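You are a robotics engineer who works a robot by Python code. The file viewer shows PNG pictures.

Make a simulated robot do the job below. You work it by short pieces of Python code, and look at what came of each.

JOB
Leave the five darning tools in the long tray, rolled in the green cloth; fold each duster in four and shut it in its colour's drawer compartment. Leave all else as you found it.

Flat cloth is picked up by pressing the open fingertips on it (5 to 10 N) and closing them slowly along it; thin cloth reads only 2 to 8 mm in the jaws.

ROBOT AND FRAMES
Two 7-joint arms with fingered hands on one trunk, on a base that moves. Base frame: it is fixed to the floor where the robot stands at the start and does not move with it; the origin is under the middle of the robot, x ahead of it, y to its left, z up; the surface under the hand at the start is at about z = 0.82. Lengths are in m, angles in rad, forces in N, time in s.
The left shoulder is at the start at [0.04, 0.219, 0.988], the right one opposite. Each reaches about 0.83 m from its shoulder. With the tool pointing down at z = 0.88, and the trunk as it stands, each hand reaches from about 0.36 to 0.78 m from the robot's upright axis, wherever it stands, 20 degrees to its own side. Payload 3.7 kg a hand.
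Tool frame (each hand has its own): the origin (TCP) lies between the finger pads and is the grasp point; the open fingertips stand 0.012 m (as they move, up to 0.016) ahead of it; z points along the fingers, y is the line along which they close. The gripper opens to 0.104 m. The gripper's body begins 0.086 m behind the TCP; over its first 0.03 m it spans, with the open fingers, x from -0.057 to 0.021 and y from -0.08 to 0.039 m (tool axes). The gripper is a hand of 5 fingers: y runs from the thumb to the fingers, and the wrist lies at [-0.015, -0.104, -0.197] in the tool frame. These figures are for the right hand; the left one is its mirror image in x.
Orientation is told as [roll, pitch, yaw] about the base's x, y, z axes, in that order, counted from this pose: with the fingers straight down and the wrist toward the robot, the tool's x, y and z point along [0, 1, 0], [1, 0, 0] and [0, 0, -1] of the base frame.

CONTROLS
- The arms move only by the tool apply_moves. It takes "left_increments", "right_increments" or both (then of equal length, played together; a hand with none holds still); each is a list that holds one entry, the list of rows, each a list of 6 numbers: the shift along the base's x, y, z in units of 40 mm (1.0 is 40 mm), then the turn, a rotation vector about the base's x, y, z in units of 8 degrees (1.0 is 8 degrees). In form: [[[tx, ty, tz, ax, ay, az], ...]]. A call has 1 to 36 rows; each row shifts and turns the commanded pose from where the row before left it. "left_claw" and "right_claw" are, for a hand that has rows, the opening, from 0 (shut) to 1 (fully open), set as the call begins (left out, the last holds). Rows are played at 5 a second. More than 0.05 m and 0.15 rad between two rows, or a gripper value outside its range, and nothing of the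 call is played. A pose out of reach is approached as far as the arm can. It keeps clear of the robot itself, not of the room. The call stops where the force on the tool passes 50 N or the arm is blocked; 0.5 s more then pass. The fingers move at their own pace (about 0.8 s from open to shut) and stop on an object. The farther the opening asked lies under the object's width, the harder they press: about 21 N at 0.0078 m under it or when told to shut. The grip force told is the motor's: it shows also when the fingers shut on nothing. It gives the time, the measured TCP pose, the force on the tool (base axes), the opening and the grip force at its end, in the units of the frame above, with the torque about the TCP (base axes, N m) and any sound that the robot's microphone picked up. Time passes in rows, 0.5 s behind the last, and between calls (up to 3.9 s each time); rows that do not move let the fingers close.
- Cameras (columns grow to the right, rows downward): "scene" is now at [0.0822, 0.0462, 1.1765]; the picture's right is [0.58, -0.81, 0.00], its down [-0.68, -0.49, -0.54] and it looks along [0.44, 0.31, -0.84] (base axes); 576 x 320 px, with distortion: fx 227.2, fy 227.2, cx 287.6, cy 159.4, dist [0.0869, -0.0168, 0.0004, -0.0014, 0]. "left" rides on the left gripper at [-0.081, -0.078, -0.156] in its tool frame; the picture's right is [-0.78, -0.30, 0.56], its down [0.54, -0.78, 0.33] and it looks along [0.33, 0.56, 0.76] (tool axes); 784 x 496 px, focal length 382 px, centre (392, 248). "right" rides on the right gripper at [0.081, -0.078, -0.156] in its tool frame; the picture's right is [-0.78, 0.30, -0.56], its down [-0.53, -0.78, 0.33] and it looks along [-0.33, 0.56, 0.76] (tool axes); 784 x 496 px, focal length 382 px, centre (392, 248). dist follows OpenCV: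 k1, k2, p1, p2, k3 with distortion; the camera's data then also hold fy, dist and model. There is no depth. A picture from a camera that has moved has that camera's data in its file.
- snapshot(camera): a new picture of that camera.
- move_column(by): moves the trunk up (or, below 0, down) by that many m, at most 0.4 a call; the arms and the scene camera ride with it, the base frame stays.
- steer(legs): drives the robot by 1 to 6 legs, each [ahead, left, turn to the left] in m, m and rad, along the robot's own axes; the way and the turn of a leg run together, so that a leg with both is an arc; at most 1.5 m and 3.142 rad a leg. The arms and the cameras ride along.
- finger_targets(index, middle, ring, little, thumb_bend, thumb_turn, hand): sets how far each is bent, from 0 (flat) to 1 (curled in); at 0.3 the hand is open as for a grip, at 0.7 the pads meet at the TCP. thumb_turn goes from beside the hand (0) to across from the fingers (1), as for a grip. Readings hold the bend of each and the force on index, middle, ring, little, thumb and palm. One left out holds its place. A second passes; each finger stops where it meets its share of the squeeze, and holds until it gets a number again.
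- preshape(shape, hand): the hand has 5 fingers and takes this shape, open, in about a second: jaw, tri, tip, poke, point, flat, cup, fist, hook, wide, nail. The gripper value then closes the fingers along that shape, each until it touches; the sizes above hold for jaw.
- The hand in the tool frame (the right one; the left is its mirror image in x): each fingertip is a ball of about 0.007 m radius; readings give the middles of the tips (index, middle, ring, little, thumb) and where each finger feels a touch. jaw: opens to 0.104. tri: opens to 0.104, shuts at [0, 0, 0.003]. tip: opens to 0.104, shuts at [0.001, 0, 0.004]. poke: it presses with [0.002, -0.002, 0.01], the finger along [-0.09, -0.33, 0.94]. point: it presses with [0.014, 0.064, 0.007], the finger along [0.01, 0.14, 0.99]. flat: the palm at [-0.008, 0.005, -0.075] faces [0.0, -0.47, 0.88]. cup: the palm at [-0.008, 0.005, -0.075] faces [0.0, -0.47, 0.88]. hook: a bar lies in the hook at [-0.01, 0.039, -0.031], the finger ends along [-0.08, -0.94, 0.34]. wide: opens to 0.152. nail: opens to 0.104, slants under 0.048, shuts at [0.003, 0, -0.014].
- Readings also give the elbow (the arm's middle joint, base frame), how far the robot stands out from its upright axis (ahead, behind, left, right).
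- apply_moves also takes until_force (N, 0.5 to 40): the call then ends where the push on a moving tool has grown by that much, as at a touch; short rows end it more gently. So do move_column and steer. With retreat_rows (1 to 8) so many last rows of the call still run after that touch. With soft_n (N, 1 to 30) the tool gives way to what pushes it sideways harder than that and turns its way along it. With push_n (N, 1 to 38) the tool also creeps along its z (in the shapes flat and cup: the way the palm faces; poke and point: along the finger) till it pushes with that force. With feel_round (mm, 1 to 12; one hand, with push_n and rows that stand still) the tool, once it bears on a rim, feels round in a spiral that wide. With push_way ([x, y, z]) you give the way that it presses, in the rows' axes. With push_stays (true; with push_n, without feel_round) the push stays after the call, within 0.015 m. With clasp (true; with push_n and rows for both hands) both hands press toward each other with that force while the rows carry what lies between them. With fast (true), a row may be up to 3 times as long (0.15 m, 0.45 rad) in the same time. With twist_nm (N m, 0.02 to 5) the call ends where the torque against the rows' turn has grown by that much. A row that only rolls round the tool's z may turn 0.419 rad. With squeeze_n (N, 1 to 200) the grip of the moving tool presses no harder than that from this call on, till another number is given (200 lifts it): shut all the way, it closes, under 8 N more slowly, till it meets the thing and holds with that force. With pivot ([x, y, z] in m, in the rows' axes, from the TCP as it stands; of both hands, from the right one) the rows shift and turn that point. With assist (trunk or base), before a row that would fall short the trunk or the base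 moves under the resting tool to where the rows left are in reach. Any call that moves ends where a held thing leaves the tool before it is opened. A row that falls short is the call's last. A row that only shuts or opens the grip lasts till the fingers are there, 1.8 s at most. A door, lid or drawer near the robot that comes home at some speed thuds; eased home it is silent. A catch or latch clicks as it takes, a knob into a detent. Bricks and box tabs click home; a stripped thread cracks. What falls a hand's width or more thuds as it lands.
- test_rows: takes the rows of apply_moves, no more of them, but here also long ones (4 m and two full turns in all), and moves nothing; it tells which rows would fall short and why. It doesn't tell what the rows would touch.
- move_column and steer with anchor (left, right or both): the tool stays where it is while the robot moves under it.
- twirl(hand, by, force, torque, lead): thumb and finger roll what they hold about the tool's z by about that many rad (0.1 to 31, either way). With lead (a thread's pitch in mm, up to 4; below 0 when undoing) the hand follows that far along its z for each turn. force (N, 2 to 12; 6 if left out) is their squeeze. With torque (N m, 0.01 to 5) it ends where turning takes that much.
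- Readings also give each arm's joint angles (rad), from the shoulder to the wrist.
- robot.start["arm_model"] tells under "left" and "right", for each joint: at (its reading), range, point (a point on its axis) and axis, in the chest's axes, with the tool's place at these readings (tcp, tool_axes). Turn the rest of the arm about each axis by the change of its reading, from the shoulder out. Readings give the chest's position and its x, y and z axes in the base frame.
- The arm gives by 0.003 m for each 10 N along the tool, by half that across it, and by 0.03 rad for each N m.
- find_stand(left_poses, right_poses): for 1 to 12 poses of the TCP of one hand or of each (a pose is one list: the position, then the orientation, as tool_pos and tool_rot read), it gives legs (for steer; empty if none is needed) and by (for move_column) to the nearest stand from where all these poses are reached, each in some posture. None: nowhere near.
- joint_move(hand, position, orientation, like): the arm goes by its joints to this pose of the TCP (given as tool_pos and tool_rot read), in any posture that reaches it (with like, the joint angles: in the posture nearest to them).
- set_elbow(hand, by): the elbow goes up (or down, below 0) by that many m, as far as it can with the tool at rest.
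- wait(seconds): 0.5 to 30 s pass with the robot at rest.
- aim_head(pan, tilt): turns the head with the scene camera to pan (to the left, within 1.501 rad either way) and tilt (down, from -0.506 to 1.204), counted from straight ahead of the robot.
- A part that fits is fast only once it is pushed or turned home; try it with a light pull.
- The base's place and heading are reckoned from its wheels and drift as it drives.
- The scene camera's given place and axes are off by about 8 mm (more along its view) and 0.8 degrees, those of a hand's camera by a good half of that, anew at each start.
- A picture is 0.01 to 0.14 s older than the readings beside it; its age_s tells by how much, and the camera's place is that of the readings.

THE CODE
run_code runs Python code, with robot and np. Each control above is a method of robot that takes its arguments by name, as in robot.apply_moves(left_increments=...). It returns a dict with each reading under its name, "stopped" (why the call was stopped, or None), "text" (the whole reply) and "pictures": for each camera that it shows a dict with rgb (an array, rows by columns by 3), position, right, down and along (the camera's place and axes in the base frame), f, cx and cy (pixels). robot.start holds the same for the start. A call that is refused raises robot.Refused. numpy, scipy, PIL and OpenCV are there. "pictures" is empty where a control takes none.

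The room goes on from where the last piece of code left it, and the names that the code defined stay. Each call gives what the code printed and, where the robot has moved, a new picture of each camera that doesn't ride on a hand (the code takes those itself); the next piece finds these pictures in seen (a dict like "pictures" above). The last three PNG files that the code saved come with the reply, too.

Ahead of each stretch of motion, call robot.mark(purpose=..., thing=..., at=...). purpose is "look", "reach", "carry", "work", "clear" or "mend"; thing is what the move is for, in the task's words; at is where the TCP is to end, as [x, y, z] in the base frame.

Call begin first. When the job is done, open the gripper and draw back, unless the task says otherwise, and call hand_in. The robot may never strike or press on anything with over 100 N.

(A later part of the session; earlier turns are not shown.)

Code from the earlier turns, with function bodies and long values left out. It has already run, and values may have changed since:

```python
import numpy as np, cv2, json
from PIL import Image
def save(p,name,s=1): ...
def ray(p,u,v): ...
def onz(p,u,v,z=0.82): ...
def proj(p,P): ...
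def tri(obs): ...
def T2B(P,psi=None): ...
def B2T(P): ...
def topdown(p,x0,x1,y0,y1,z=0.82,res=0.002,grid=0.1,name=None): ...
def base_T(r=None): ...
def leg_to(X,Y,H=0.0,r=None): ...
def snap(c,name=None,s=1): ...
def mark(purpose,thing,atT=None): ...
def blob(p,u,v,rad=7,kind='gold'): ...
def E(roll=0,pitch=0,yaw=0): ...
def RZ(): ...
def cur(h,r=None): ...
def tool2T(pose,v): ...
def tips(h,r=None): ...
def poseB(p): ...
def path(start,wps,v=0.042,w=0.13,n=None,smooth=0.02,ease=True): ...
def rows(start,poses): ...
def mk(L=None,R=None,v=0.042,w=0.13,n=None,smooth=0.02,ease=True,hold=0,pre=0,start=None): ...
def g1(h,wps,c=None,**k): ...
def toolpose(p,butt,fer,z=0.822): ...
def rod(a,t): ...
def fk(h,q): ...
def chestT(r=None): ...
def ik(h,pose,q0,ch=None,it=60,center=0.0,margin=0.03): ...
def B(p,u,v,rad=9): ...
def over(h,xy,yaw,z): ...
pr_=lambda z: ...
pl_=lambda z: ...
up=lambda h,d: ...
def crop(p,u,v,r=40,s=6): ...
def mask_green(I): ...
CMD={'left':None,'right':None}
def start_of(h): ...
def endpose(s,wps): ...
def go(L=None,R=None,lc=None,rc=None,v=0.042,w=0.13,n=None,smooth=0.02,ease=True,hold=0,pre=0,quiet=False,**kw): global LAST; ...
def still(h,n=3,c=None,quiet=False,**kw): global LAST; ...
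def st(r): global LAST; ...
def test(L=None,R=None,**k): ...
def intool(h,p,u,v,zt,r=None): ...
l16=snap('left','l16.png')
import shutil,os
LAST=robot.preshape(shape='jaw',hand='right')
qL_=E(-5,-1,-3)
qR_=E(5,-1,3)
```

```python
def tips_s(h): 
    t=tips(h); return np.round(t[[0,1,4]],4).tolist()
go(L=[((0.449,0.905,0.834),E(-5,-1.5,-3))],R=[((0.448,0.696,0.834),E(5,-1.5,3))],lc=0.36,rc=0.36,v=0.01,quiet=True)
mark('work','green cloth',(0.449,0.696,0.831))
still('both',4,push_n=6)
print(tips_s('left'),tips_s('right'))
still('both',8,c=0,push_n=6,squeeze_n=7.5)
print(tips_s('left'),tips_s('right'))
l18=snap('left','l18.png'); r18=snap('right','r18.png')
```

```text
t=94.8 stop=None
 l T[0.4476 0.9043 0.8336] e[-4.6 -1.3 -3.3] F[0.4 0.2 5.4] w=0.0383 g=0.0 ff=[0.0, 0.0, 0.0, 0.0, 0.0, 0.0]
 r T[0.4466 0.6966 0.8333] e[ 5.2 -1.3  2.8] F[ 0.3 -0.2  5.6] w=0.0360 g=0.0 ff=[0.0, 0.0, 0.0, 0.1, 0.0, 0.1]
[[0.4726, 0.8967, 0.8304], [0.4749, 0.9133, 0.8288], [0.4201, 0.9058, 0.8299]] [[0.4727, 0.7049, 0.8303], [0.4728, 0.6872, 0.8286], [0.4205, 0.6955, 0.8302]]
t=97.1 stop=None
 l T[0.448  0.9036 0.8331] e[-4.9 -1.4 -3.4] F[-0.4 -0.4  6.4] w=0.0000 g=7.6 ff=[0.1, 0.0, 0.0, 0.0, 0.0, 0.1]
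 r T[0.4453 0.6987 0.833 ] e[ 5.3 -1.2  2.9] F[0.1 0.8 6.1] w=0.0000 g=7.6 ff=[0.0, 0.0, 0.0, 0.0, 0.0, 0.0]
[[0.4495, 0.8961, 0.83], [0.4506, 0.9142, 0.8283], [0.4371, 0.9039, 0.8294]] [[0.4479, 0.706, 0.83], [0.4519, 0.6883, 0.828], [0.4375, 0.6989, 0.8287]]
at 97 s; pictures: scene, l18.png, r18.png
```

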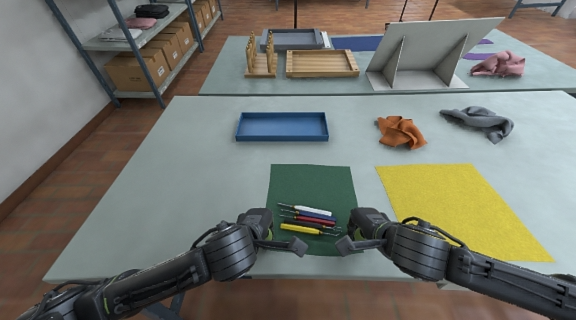

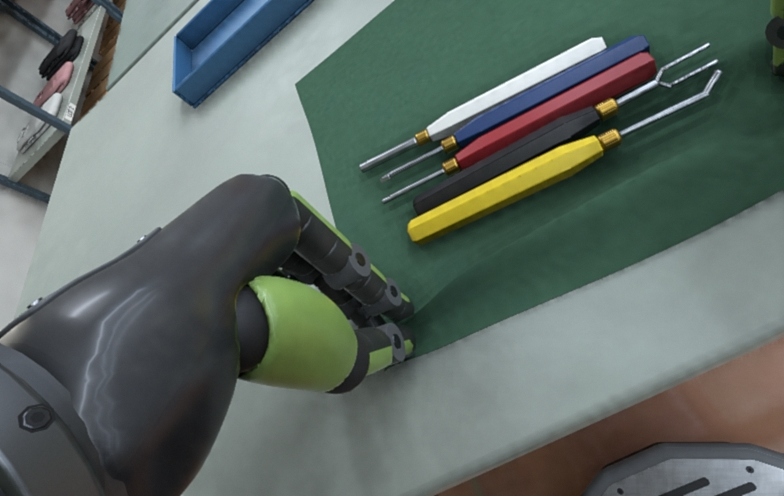

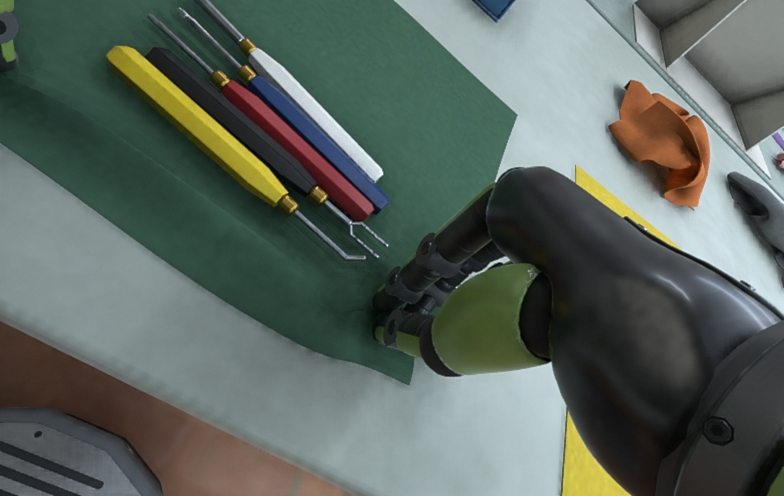

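```python
def zoom(p,box,s=4,gamma=0.7):
    a=p['rgb'][box[1]:box[3],box[0]:box[2]].astype(float)/255
    a=(a**gamma*255).astype(np.uint8); return Image.fromarray(a).resize(((box[2]-box[0])*s,(box[3]-box[1])*s),Image.BICUBIC)
zoom(l18,(320,220,600,400),4,0.6).save('a.png'); zoom(r18,(220,220,500,420),4,0.6).save('b.png')
print(LAST['text'])
```

```text
time_s: 97.1
left_tool_pos: [0.0426, 1.0076, 0.8331]
left_tool_rot: [-0.085, -0.025, 0.359]
left_ft_force: [1.5, -0.5, 6.6]
left_mean force: [-0.14, -0.55, 6.35]
left_ft_torque: [-0.02, 0.03, 0.01]
left_gripper_width: 0.0
left_grip_force: 7.6
left_shape: jaw
left_bend: [0.7, 0.71, 0.72, 0.72, 0.7, 1.0]
left_finger forces: [0.1, 0.0, 0.0, 0.0, 0.0, 0.1]
left_fingertips: [[-0.0071, 0.0019, 0.0038], [0.0112, 0.0019, 0.0039], [0.0272, -0.0003, 0.0008], [0.042, 0.0022, -0.0118], [0.0, -0.0109, 0.0034]]
left_joint angles: [0.518, 0.494, -1.11, 2.311, 0.115, -1.703, 1.199]
left_elbow: [-0.234, 1.2196, 0.9232]
right_tool_pos: [0.1233, 0.8193, 0.833]
right_tool_rot: [0.092, -0.021, 0.468]
right_ft_force: [-0.4, 1.3, 5.0]
right_mean force: [-0.17, 0.75, 6.09]
right_ft_torque: [0.01, -0.03, 0.0]
right_gripper_width: 0.0
right_grip_force: 7.6
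right_shape: jaw
right_bend: [0.7, 0.7, 0.72, 0.72, 0.7, 1.0]
right_finger forces: [0.0, 0.0, 0.0, 0.0, 0.0, 0.0]
right_fingertips: [[0.0068, 0.0029, 0.0037], [-0.0112, 0.006, 0.0041], [-0.0272, -0.0004, 0.0016], [-0.0425, 0.0016, -0.0115], [0.0002, -0.0078, 0.0042]]
right_joint angles: [0.531, 0.967, -1.072, 2.429, 0.309, -1.386, 1.271]
right_elbow: [0.0617, 0.4512, 1.0052]
left joints allow a turn about the tool's z of: [4.712, -0.698]
right joints allow a turn about the tool's z of: [0.698, -4.538]
trunk travel left (down, up): [-0.403, 0.068]
robot x, y, heading: [-0.2624, 0.8233, 0.42]
stands out: [0.401, 0.342, 0.425, 0.542]
chest position: [-0.2625, 0.819, 1.1653]
chest axes: [[0.9146, 0.4044, -0.0001], [-0.4044, 0.9146, 0.0005], [0.0003, -0.0005, 1.0]]
head pan, tilt: [0.002, 0.798]
at 97 s; pictures: a.png, b.png
```

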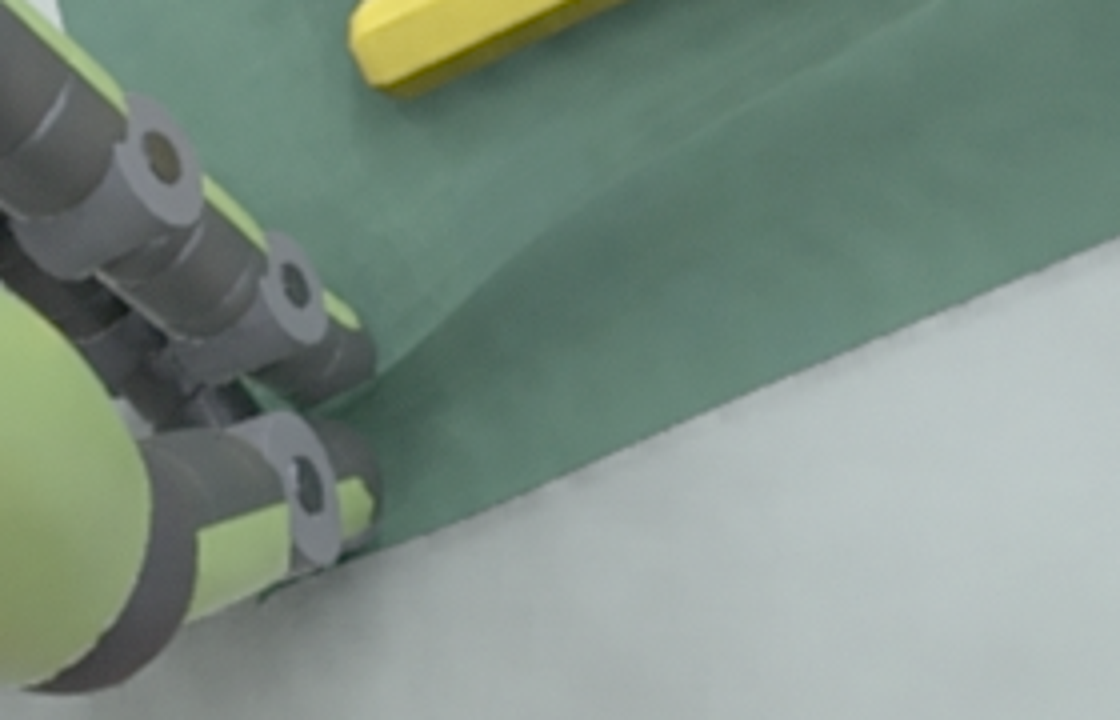

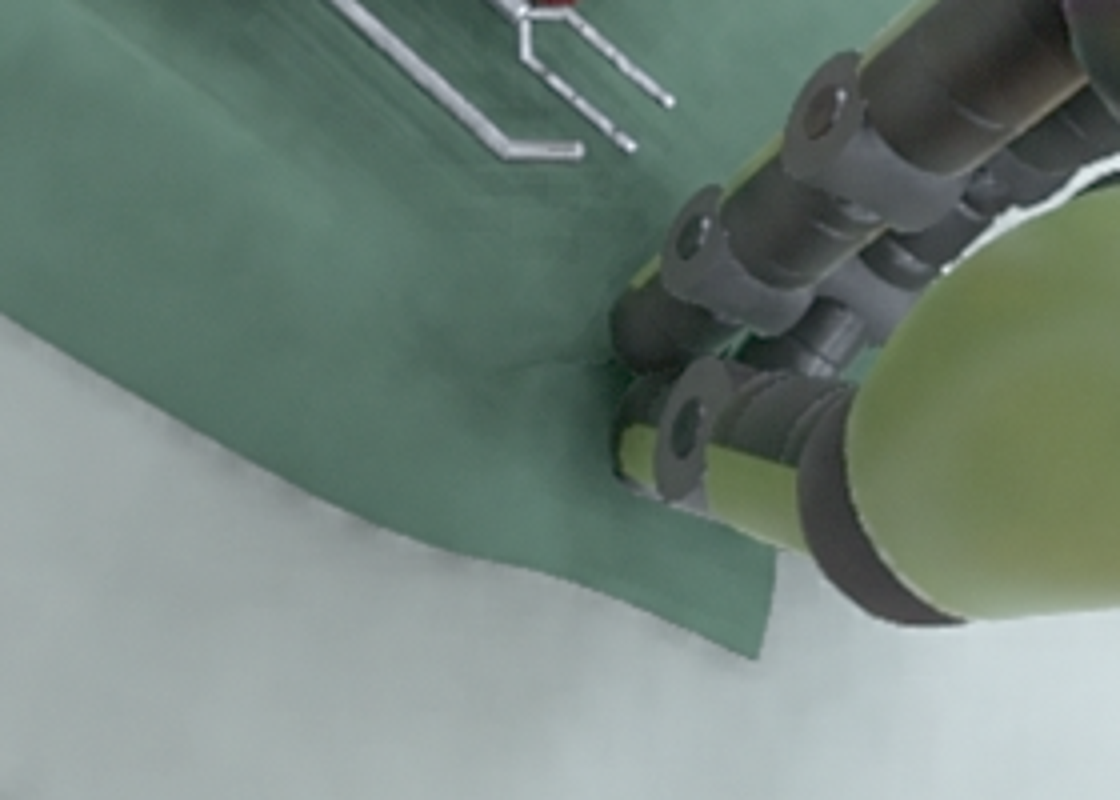

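```python
mark('work','green cloth',(0.455,0.699,0.865))
go(L=[(cur('left')[0]+[0.008,0,0.03],None)],R=[(cur('right')[0]+[0.008,0,0.03],None)],v=0.012,pre=1,squeeze_n=20)
l19=snap('left','l19.png'); r19=snap('right','r19.png')
```

```text
t=99.0 stop=None
 l T[0.4542 0.9044 0.8597] e[-4.7 -1.2 -3.4] F[-0.1  0.7  0.1] w=0.0000 g=20.4 ff=[0.0, 0.0, 0.1, 0.0, 0.0, 0.0]
 r T[0.4545 0.6963 0.8614] e[ 4.9 -1.2  2.8] F[0.1 0.7 0.4] w=0.0000 g=20.4 ff=[0.0, 0.0, 0.1, 0.1, 0.0, 0.0]
at 99 s; pictures: scene, l19.png, r19.png
```

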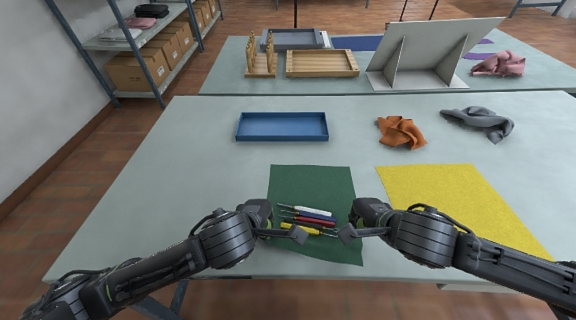

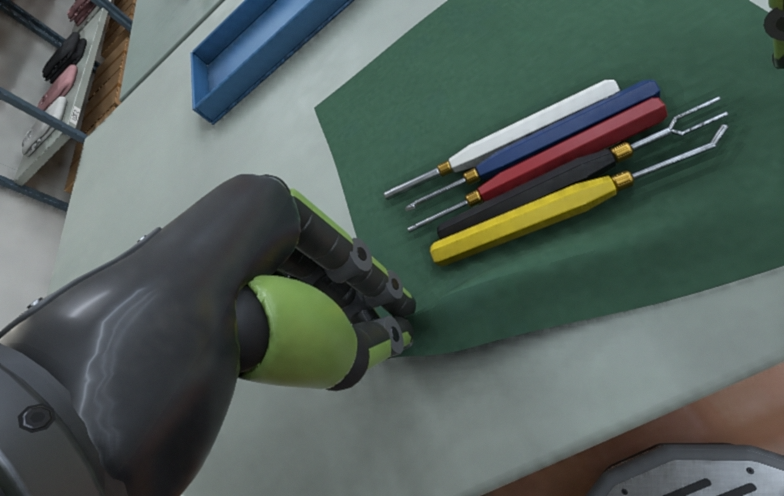

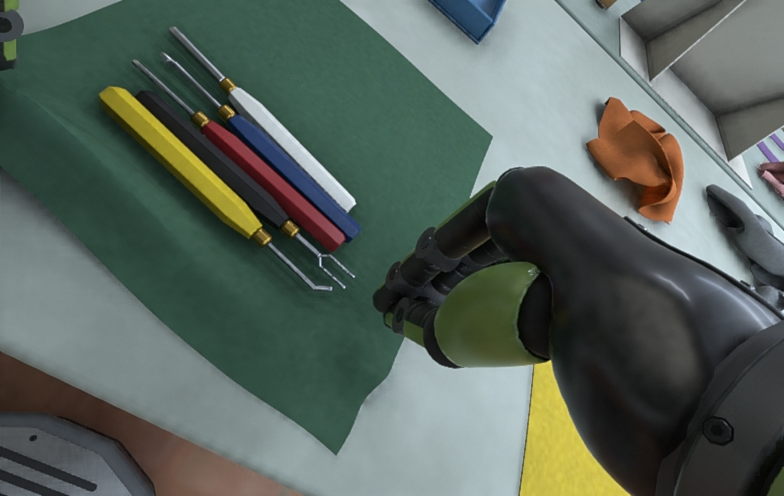

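```python
c=B2T(onz(r19,339,455,0.822)); print(c,B2T(onz(r19,404,338,0.822)),B2T(onz(r19,331,289,0.828)),B2T(onz(r19,354,277,0.828)))
mark('mend','green cloth',(c[0]+0.036,c[1]+0.024,0.832))
q=E(2,-2.8,4)
go(R=[((c[0]+0.037,c[1]+0.022,0.85),q),((c[0]+0.037,c[1]+0.022,0.8345),q)],rc=0.42,v=0.01,quiet=True)
still('right',4,push_n=7)
print(tips_s('right'))
still('right',8,c=0,push_n=7,squeeze_n=7.5)
print(tips_s('right'))
r20=snap('right','r20.png')
```

```text
[0.3952 0.6799 0.822 ] [0.4677 0.6676 0.822 ] [0.4671 0.7229 0.828 ] [0.4817 0.714  0.828 ]
t=102.4 stop=None
 l T[0.454  0.9041 0.8601] e[-4.7 -1.2 -3.4] F[ 0.3 -0.1 -0.3] w=0.0000 g=20.7 ff=[0.1, 0.1, 0.0, 0.1, 0.0, 0.0]
 r T[0.4336 0.7006 0.8341] e[ 2.  -2.6  4. ] F[-0.3 -0.4  5.9] w=0.0430 g=0.1 ff=[0.0, 0.1, 0.0, 0.0, 0.1, 0.0]
[[0.4618, 0.7088, 0.8306], [0.4638, 0.6924, 0.8317], [0.4036, 0.6984, 0.8303]]
t=104.8 stop=None
 l T[0.4541 0.9041 0.86  ] e[-4.7 -1.2 -3.4] F[ 0.  -0.4 -0.3] w=0.0000 g=20.4 ff=[0.0, 0.0, 0.0, 0.0, 0.1, 0.1]
 r T[0.4327 0.7024 0.8331] e[ 1.8 -3.   4. ] F[-0.4  0.3  6.7] w=0.0000 g=7.7 ff=[0.1, 0.0, 0.0, 0.0, 0.0, 0.1]
[[0.4321, 0.7073, 0.8303], [0.4354, 0.6914, 0.8275], [0.425, 0.7016, 0.8294]]
at 105 s; pictures: scene, r20.png
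```

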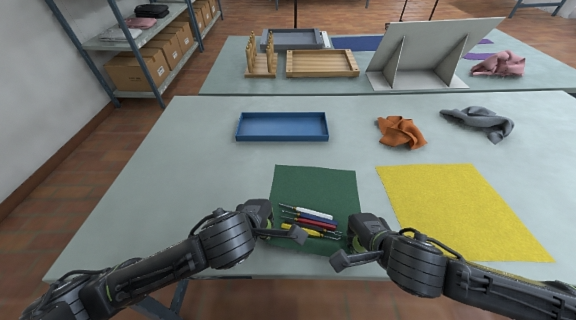

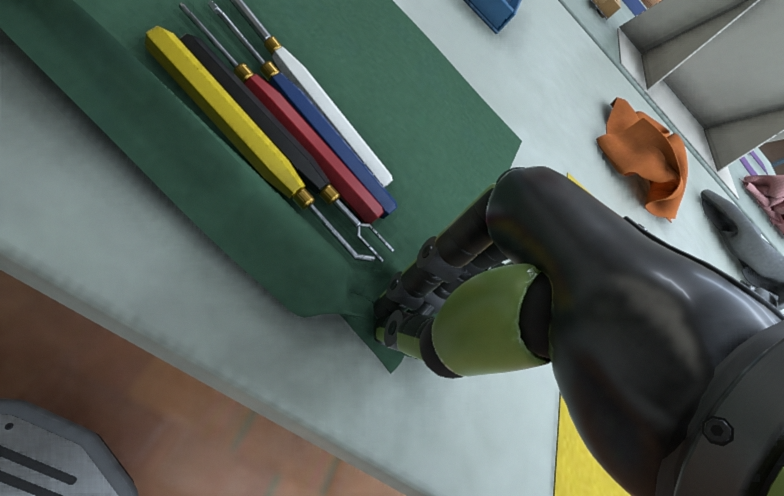

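```python
zoom(r20,(240,220,500,400),4,0.6).save('b.png')
mark('work','green cloth',(0.445,0.70,0.86))
go(R=[(cur('right')[0]+[0.012,0,0.028],E(4,-2,4))],v=0.012,pre=1,squeeze_n=20)
l21=snap('left','l21.png'); r21=snap('right','r21.png')
```

```text
t=106.5 stop=None
 l T[0.4544 0.9039 0.86  ] e[-4.7 -1.2 -3.4] F[-1.1 -0.6  0.1] w=0.0000 g=20.1 ff=[0.0, 0.0, 0.0, 0.1, 0.0, 0.0]
 r T[0.4453 0.6998 0.8587] e[ 3.5 -1.7  4. ] F[-0.2 -0.9  0. ] w=0.0000 g=20.3 ff=[0.1, 0.1, 0.0, 0.1, 0.0, 0.0]
at 106 s; pictures: scene, b.png, l21.png, r21.png
```

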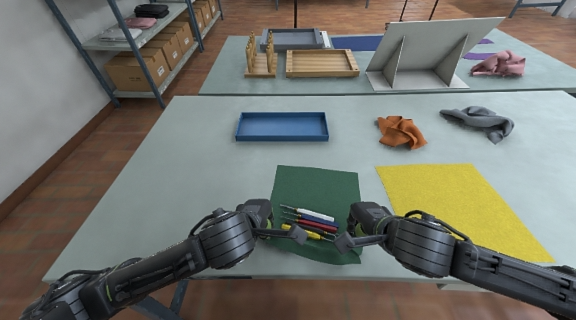

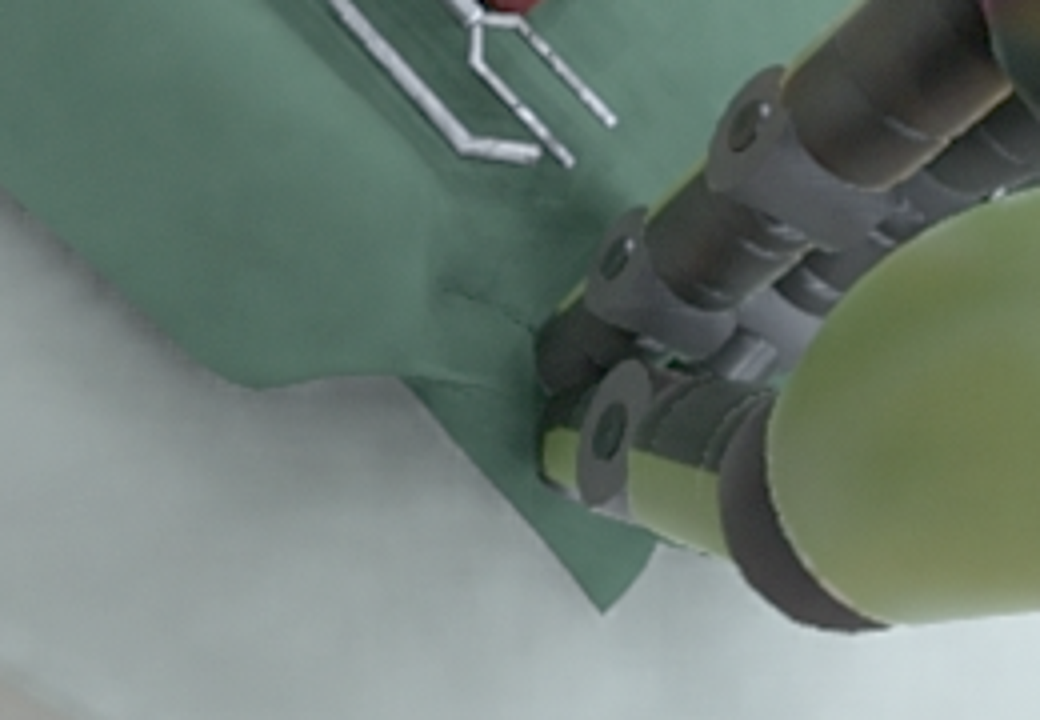

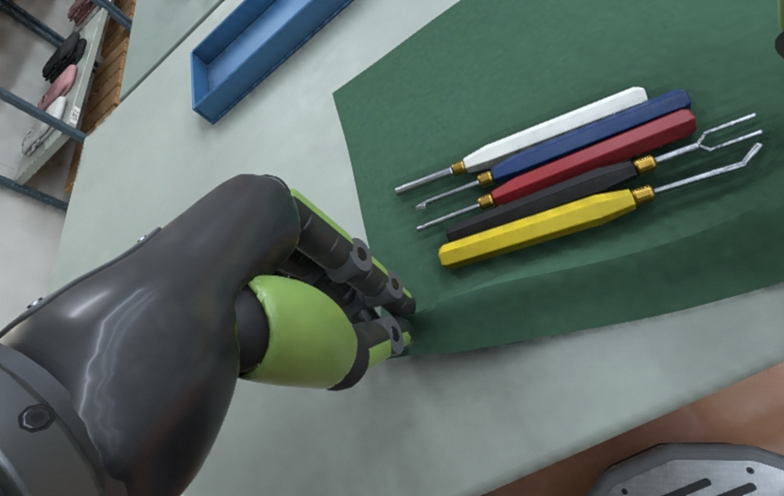

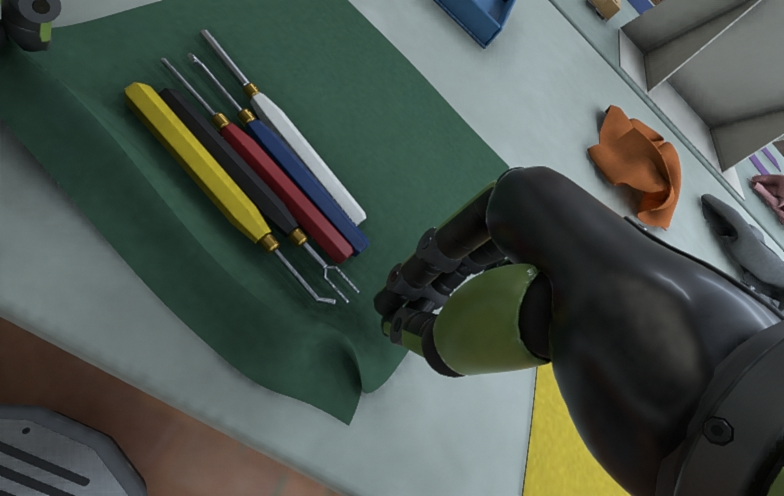

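```python
topdown(r21,0.36,0.76,0.60,1.0,z=0.8215,res=0.0005,grid=0.02,name='a.png')
zoom(r21,(200,250,440,440),4,0.5).save('b.png')
s=snap('scene'); zoom(s,(230,150,410,290),6,0.6).save('c.png')
```

```text
at 106 s; pictures: a.png, b.png, c.png
```

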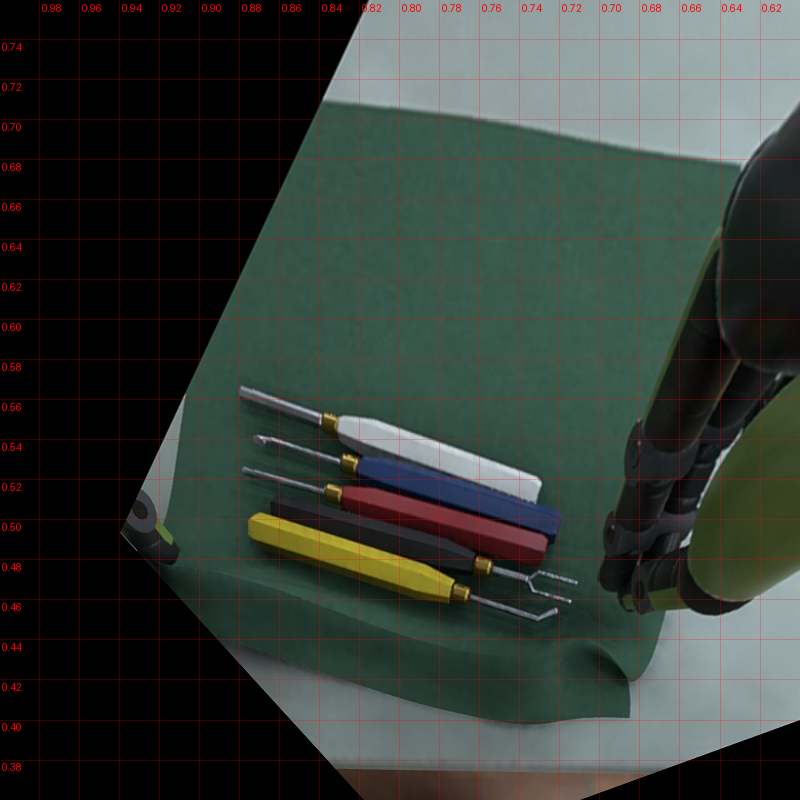

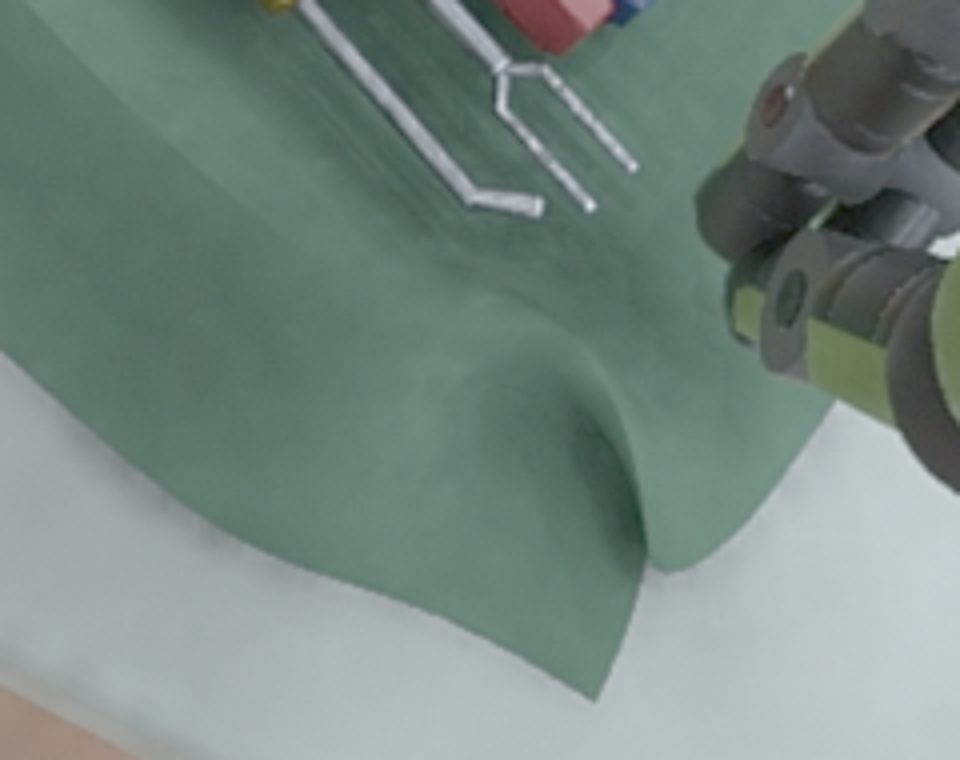

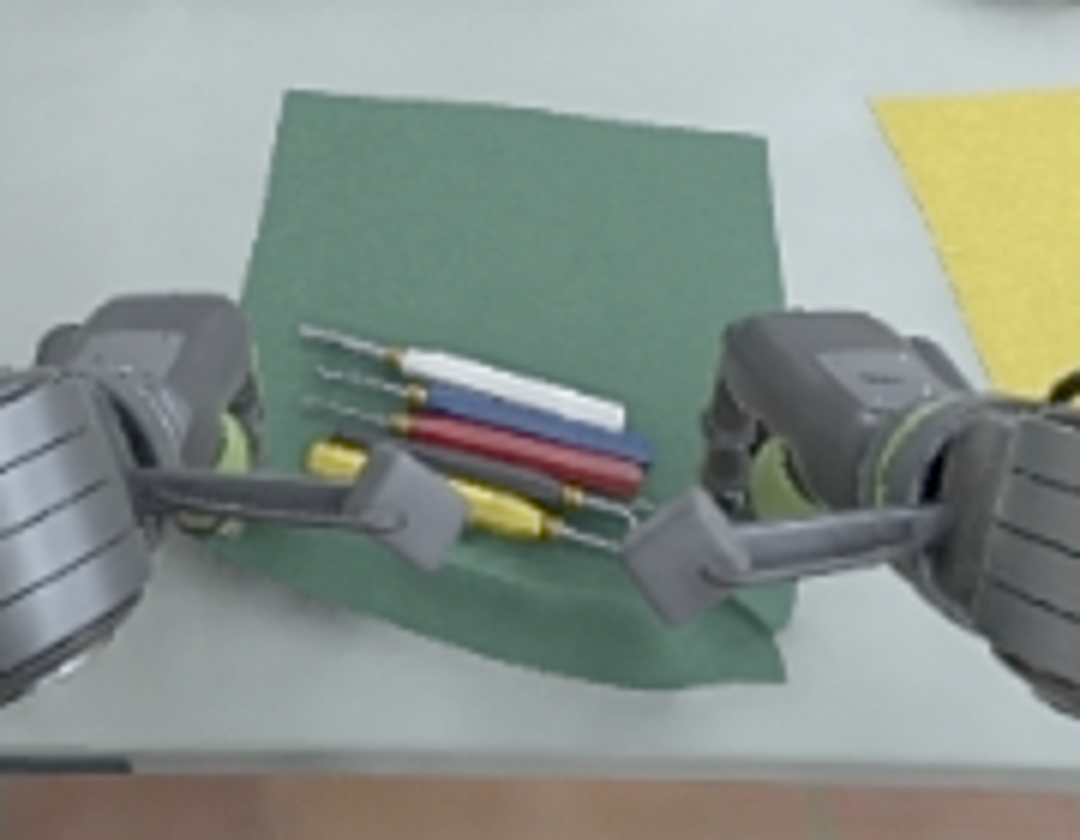

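```python
mark('mend','green cloth',(0.422,0.693,0.833))
q=E(0,-7,0)
go(R=[((0.424,0.693,0.85),q),((0.423,0.693,0.8365),q)],rc=0.30,v=0.01,quiet=True)
still('right',4,push_n=6)
print(tips_s('right'))
r22=snap('right')
still('right',8,c=0,push_n=6,squeeze_n=7.5)
print(tips_s('right'))
r23=snap('right'); zoom(r22,(240,220,500,420),4,0.6).save('a.png'); zoom(r23,(240,220,500,420),4,0.6).save('b.png')
```

```text
t=108.9 stop=None
 l T[0.4543 0.9039 0.8599] e[-4.7 -1.2 -3.4] F[-0.1 -0.4 -0.2] w=0.0000 g=19.7 ff=[0.0, 0.0, 0.0, 0.1, 0.0, 0.0]
 r T[0.4401 0.6984 0.844 ] e[ 2.2 -3.6  2.4] F[-0.   0.3 -0.1] w=0.0289 g=0.0 ff=[0.1, 0.1, 0.1, 0.0, 0.0, 0.1]
[[0.4626, 0.7053, 0.8416], [0.4641, 0.6887, 0.8411], [0.4173, 0.6977, 0.8396]]
t=112.8 stop=None
 l T[0.454  0.9041 0.8601] e[-4.7 -1.2 -3.4] F[-0.1 -0.2 -0.1] w=0.0000 g=20.0 ff=[0.0, 0.0, 0.0, 0.0, 0.0, 0.0]
 r T[0.4406 0.6981 0.8343] e[ 2.4 -3.7  2.3] F[-0.2 -0.3  6.3] w=0.0001 g=8.2 ff=[0.1, 0.0, 0.1, 0.0, 0.0, 0.1]
[[0.444, 0.7041, 0.8311], [0.4408, 0.6862, 0.8301], [0.4373, 0.6973, 0.8306]]
at 113 s; pictures: scene, a.png, b.png
```

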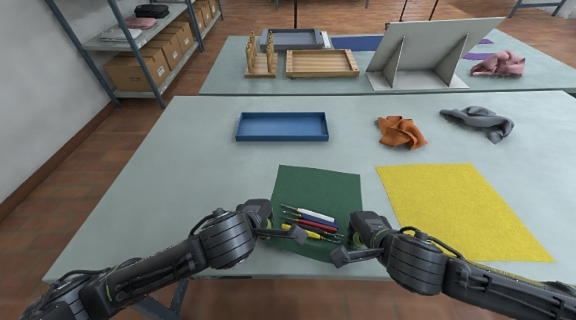

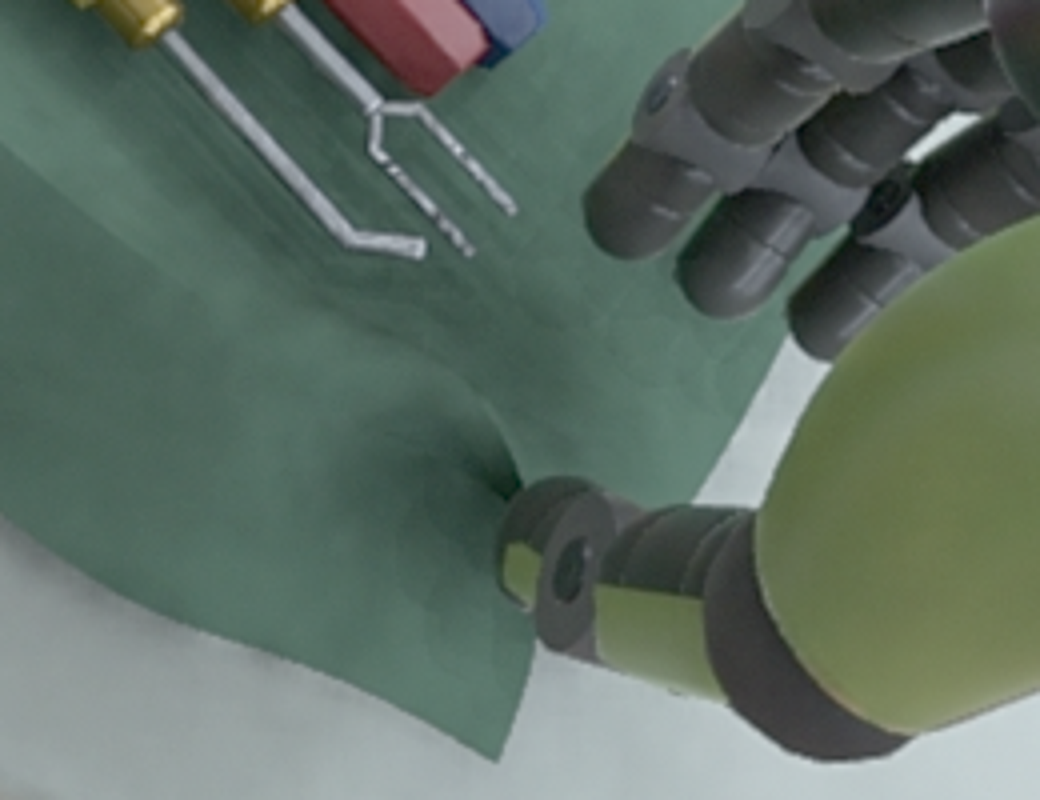

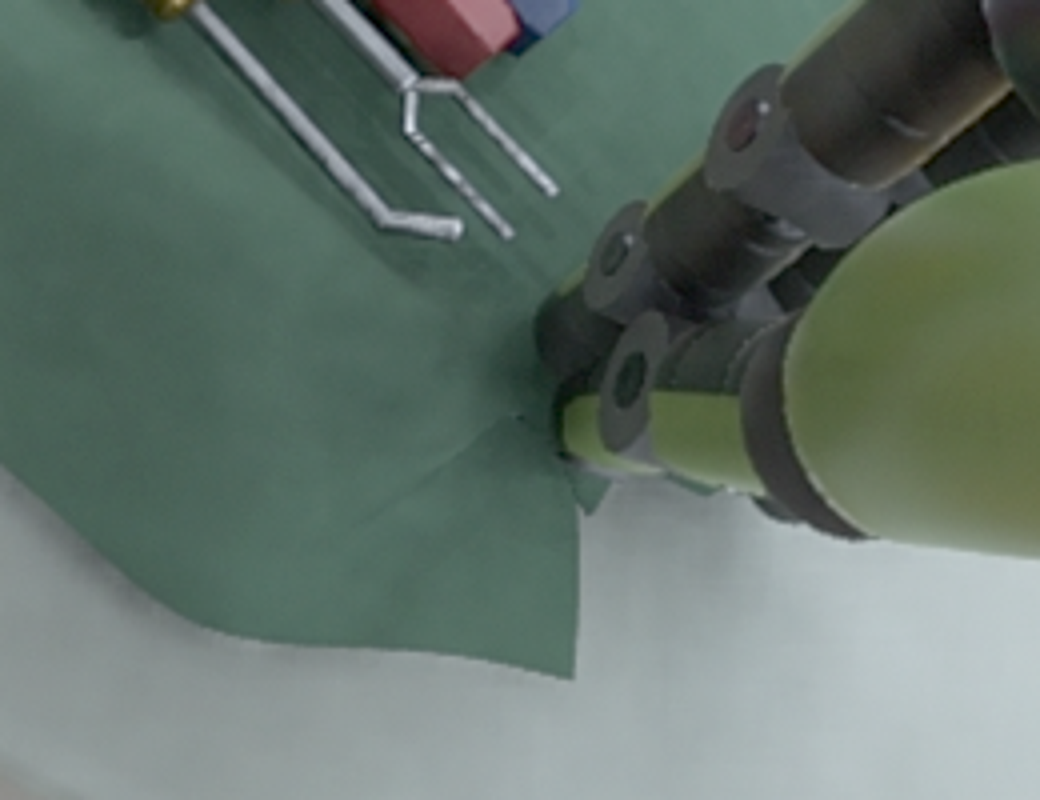

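```python
print(LAST['right_joint angles'],LAST['right_fingertips'])
def go(L=None,R=None,lc=None,rc=None,v=0.042,w=0.13,n=None,smooth=0.02,ease=True,hold=0,pre=0,quiet=False,force=False,**kw):
    global LAST
    W={h:x for h,x in(('left',L),('right',R)) if x is not None}
    S={h:start_of(h) for h in W}
    a=mk(L,R,v,w,n,smooth,ease,hold,pre,S)
    if not force and 'assist' not in kw:
        t=robot.test_rows(**a)['text']
        if 'fall short' in t: raise RuntimeError('\n'.join(l for l in t.split('\n') if 'fingertips' not in l))
    if lc is not None:a['left_claw']=float(lc)
    if rc is not None:a['right_claw']=float(rc)
    r=robot.apply_moves(**a,**kw); LAST=r; off=False
    for h in W:
        e=endpose(S[h],W[h]); c=cur(h); d=np.linalg.norm(e[0]-c[0])
        near=d<0.007 and (e[1]*c[1].inv()).magnitude()<0.04
        ok=(not r['stopped']) and not any(k in kw for k in('push_n','soft_n','assist')) and near
        CMD[h]=e if ok else None
        if not near: off=True; print('!!',h,'off target by',np.round(c[0]-e[0],4))
    if not quiet or r['stopped'] or off: st(r)
    return r
go(R=[(cur('right')[0]+[0.006,0,0.025],E(4,-2,4))],v=0.012,pre=1,squeeze_n=20)
r24=snap('right','r24.png')
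```

```text
[0.494, 0.934, -1.091, 2.464, 0.192, -1.466, 1.271] [[0.0057, 0.0034, 0.0037], [-0.0121, -0.0006, 0.0037], [-0.0286, -0.0006, -0.0003], [-0.0432, 0.0018, -0.0132], [-0.0008, -0.0036, 0.0034]]
t=114.5 stop=None
 l T[0.4544 0.9039 0.86  ] e[-4.7 -1.2 -3.4] F[ 0.6  0.6 -0.5] w=0.0000 g=19.7 ff=[0.0, 0.0, 0.1, 0.0, 0.0, 0.0]
 r T[0.4465 0.6964 0.8568] e[ 3.8 -2.1  3.8] F[ 0.8 -0.  -0.6] w=0.0001 g=19.9 ff=[0.0, 0.0, 0.0, 0.0, 0.1, 0.0]
at 114 s; pictures: scene, r24.png
```

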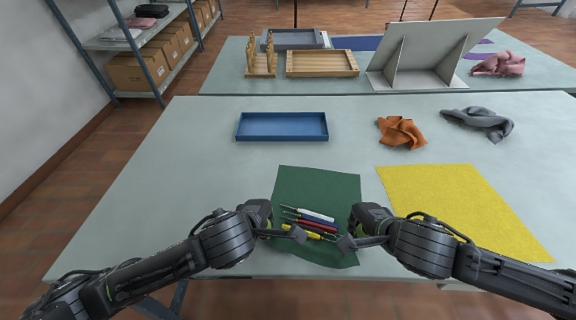

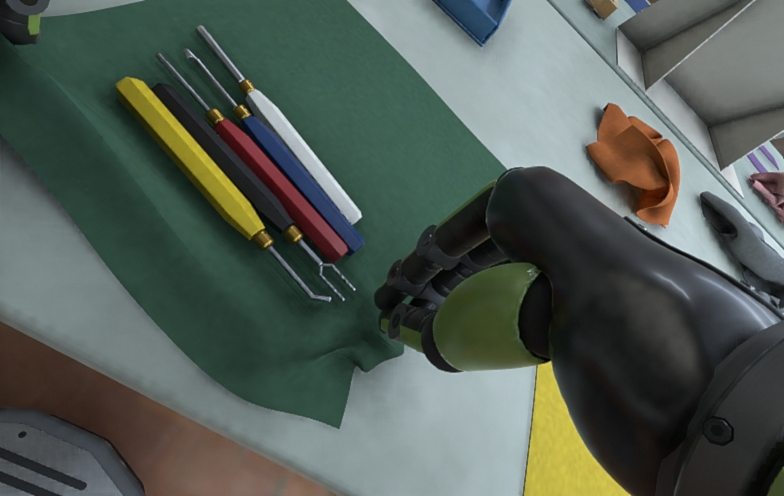

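```python
mark('mend','green cloth',(0.4465,0.6964,0.857))
r=st(robot.steer(legs=[leg_to(0.01,0.825)],anchor='both')); print(base_T()); CMD['left']=CMD['right']=None
r25=snap('right'); l25=snap('left','l25.png')
topdown(r25,0.35,0.60,0.62,0.95,z=0.8215,res=0.0003,grid=0.02,name='a.png')
zoom(r25,(200,250,440,460),4,0.5).save('b.png')
print(LAST['right_joint angles'],LAST['left_joint angles'])
```

```text
t=117.5 stop=None
 l T[0.454  0.9057 0.8596] e[-4.6 -1.7 -3. ] F[ 0.4 -1.1 -0.3] w=0.0000 g=19.7 ff=[0.1, 0.0, 0.0, 0.1, 0.1, 0.0]
 r T[0.4453 0.6979 0.8566] e[ 3.7 -2.1  4.1] F[-1.   0.4 -0.3] w=0.0001 g=19.4 ff=[0.0, 0.1, 0.1, 0.0, 0.1, 0.0]
[ 0.007   0.8231 -0.006 ]
[0.705, 0.737, -1.014, 2.183, 0.429, -1.454, 1.1] [0.654, 0.541, -0.932, 2.119, 0.347, -1.574, 1.045]
at 118 s; pictures: scene, l25.png, a.png, b.png
```

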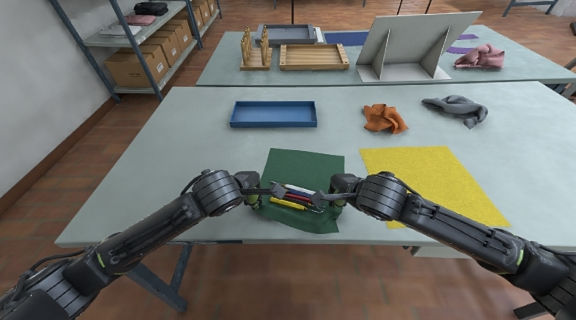

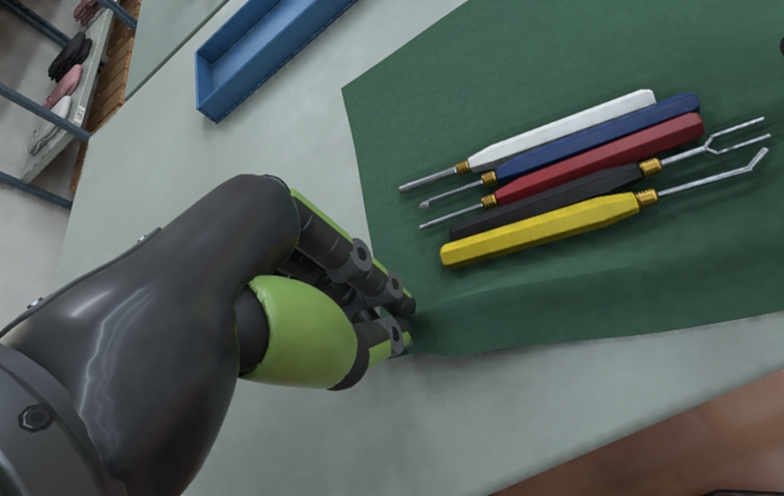

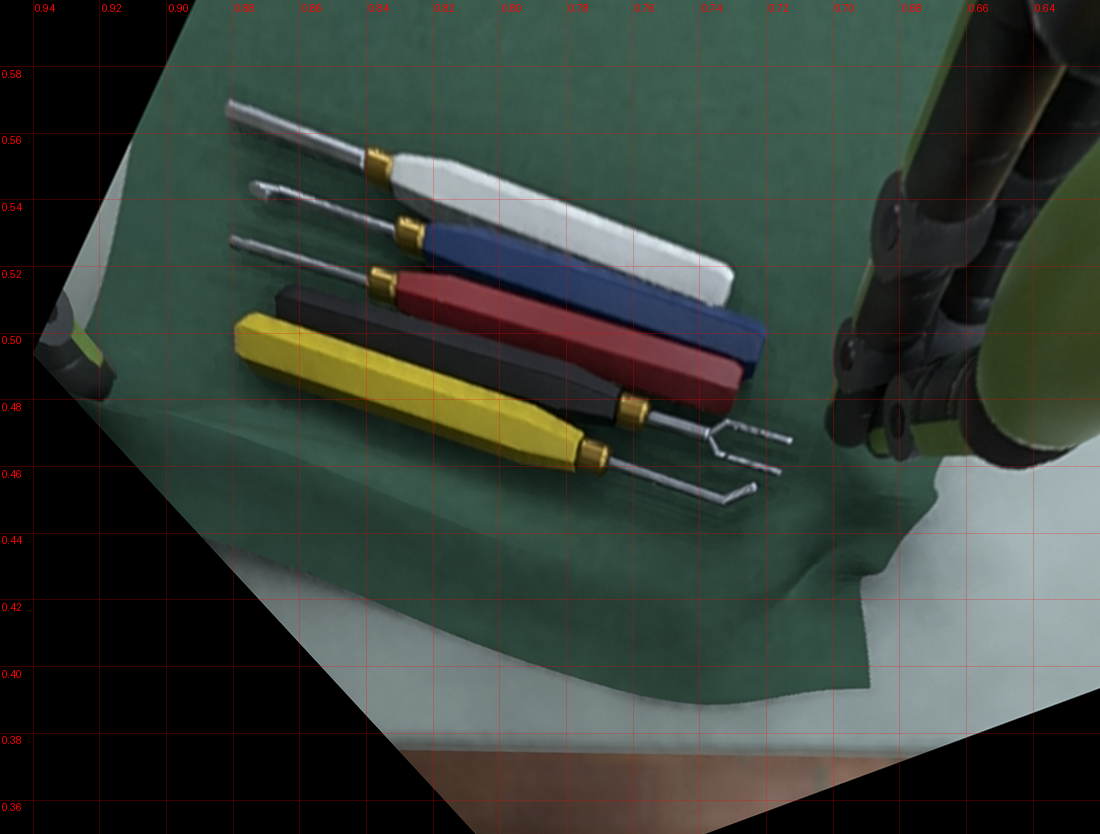

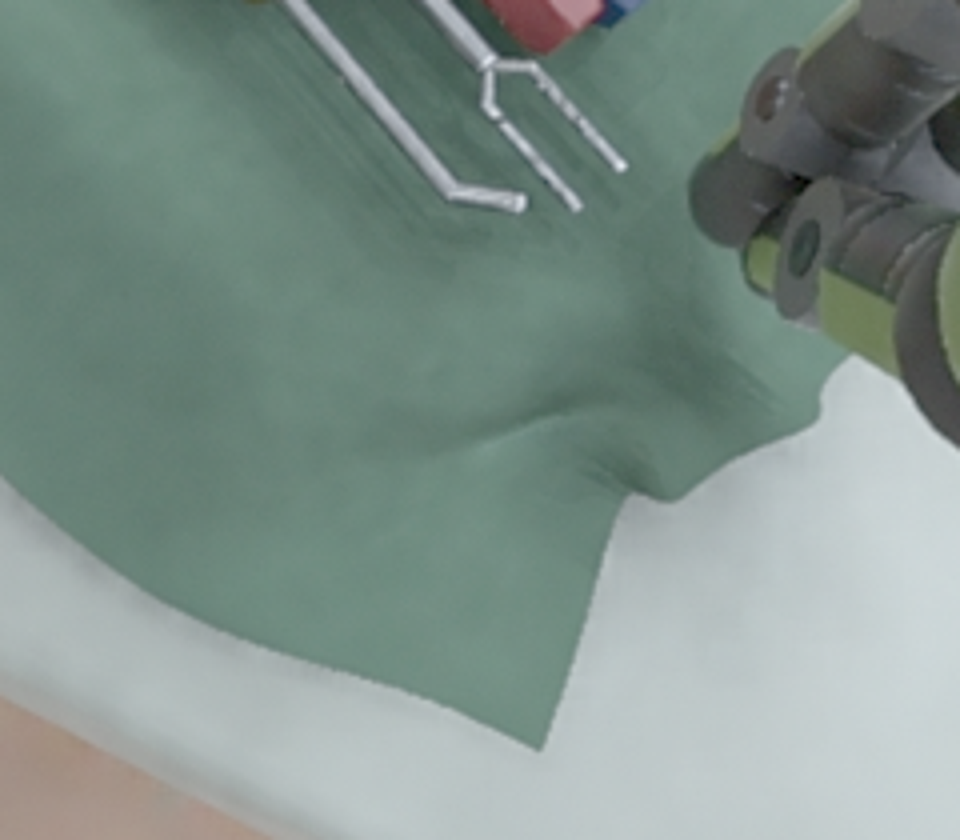

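```python
mark('mend','green cloth',(0.418,0.699,0.833))
q=E(0,-6,-3)
go(R=[((0.419,0.699,0.852),q),((0.418,0.699,0.836),q)],rc=0.33,v=0.012,quiet=True)
still('right',4,push_n=6)
print(tips_s('right'))
r22=snap('right')
still('right',4,c=0.12,push_n=6,squeeze_n=7.5,quiet=True)
r23=snap('right'); zoom(r22,(240,220,500,420),4,0.6).save('a.png'); zoom(r23,(240,220,500,420),4,0.6).save('b.png')
print(tips_s('right'))
```

```text
t=120.5 stop=None
 l T[0.454  0.9059 0.8595] e[-4.6 -1.7 -3. ] F[ 0.  -0.3  0.2] w=0.0000 g=19.8 ff=[0.0, 0.0, 0.0, 0.1, 0.1, 0.0]
 r T[0.4174 0.7019 0.8352] e[ 0.1 -5.7 -2.9] F[-1.1 -0.3  5. ] w=0.0342 g=0.1 ff=[0.1, 0.0, 0.0, 0.0, 0.0, 0.0]
[[0.4423, 0.7069, 0.8339], [0.4404, 0.6893, 0.8332], [0.393, 0.7028, 0.8294]]
[[0.4312, 0.7058, 0.8283], [0.4328, 0.6889, 0.8283], [0.4125, 0.702, 0.8303]]
at 122 s; pictures: scene, a.png, b.png
```

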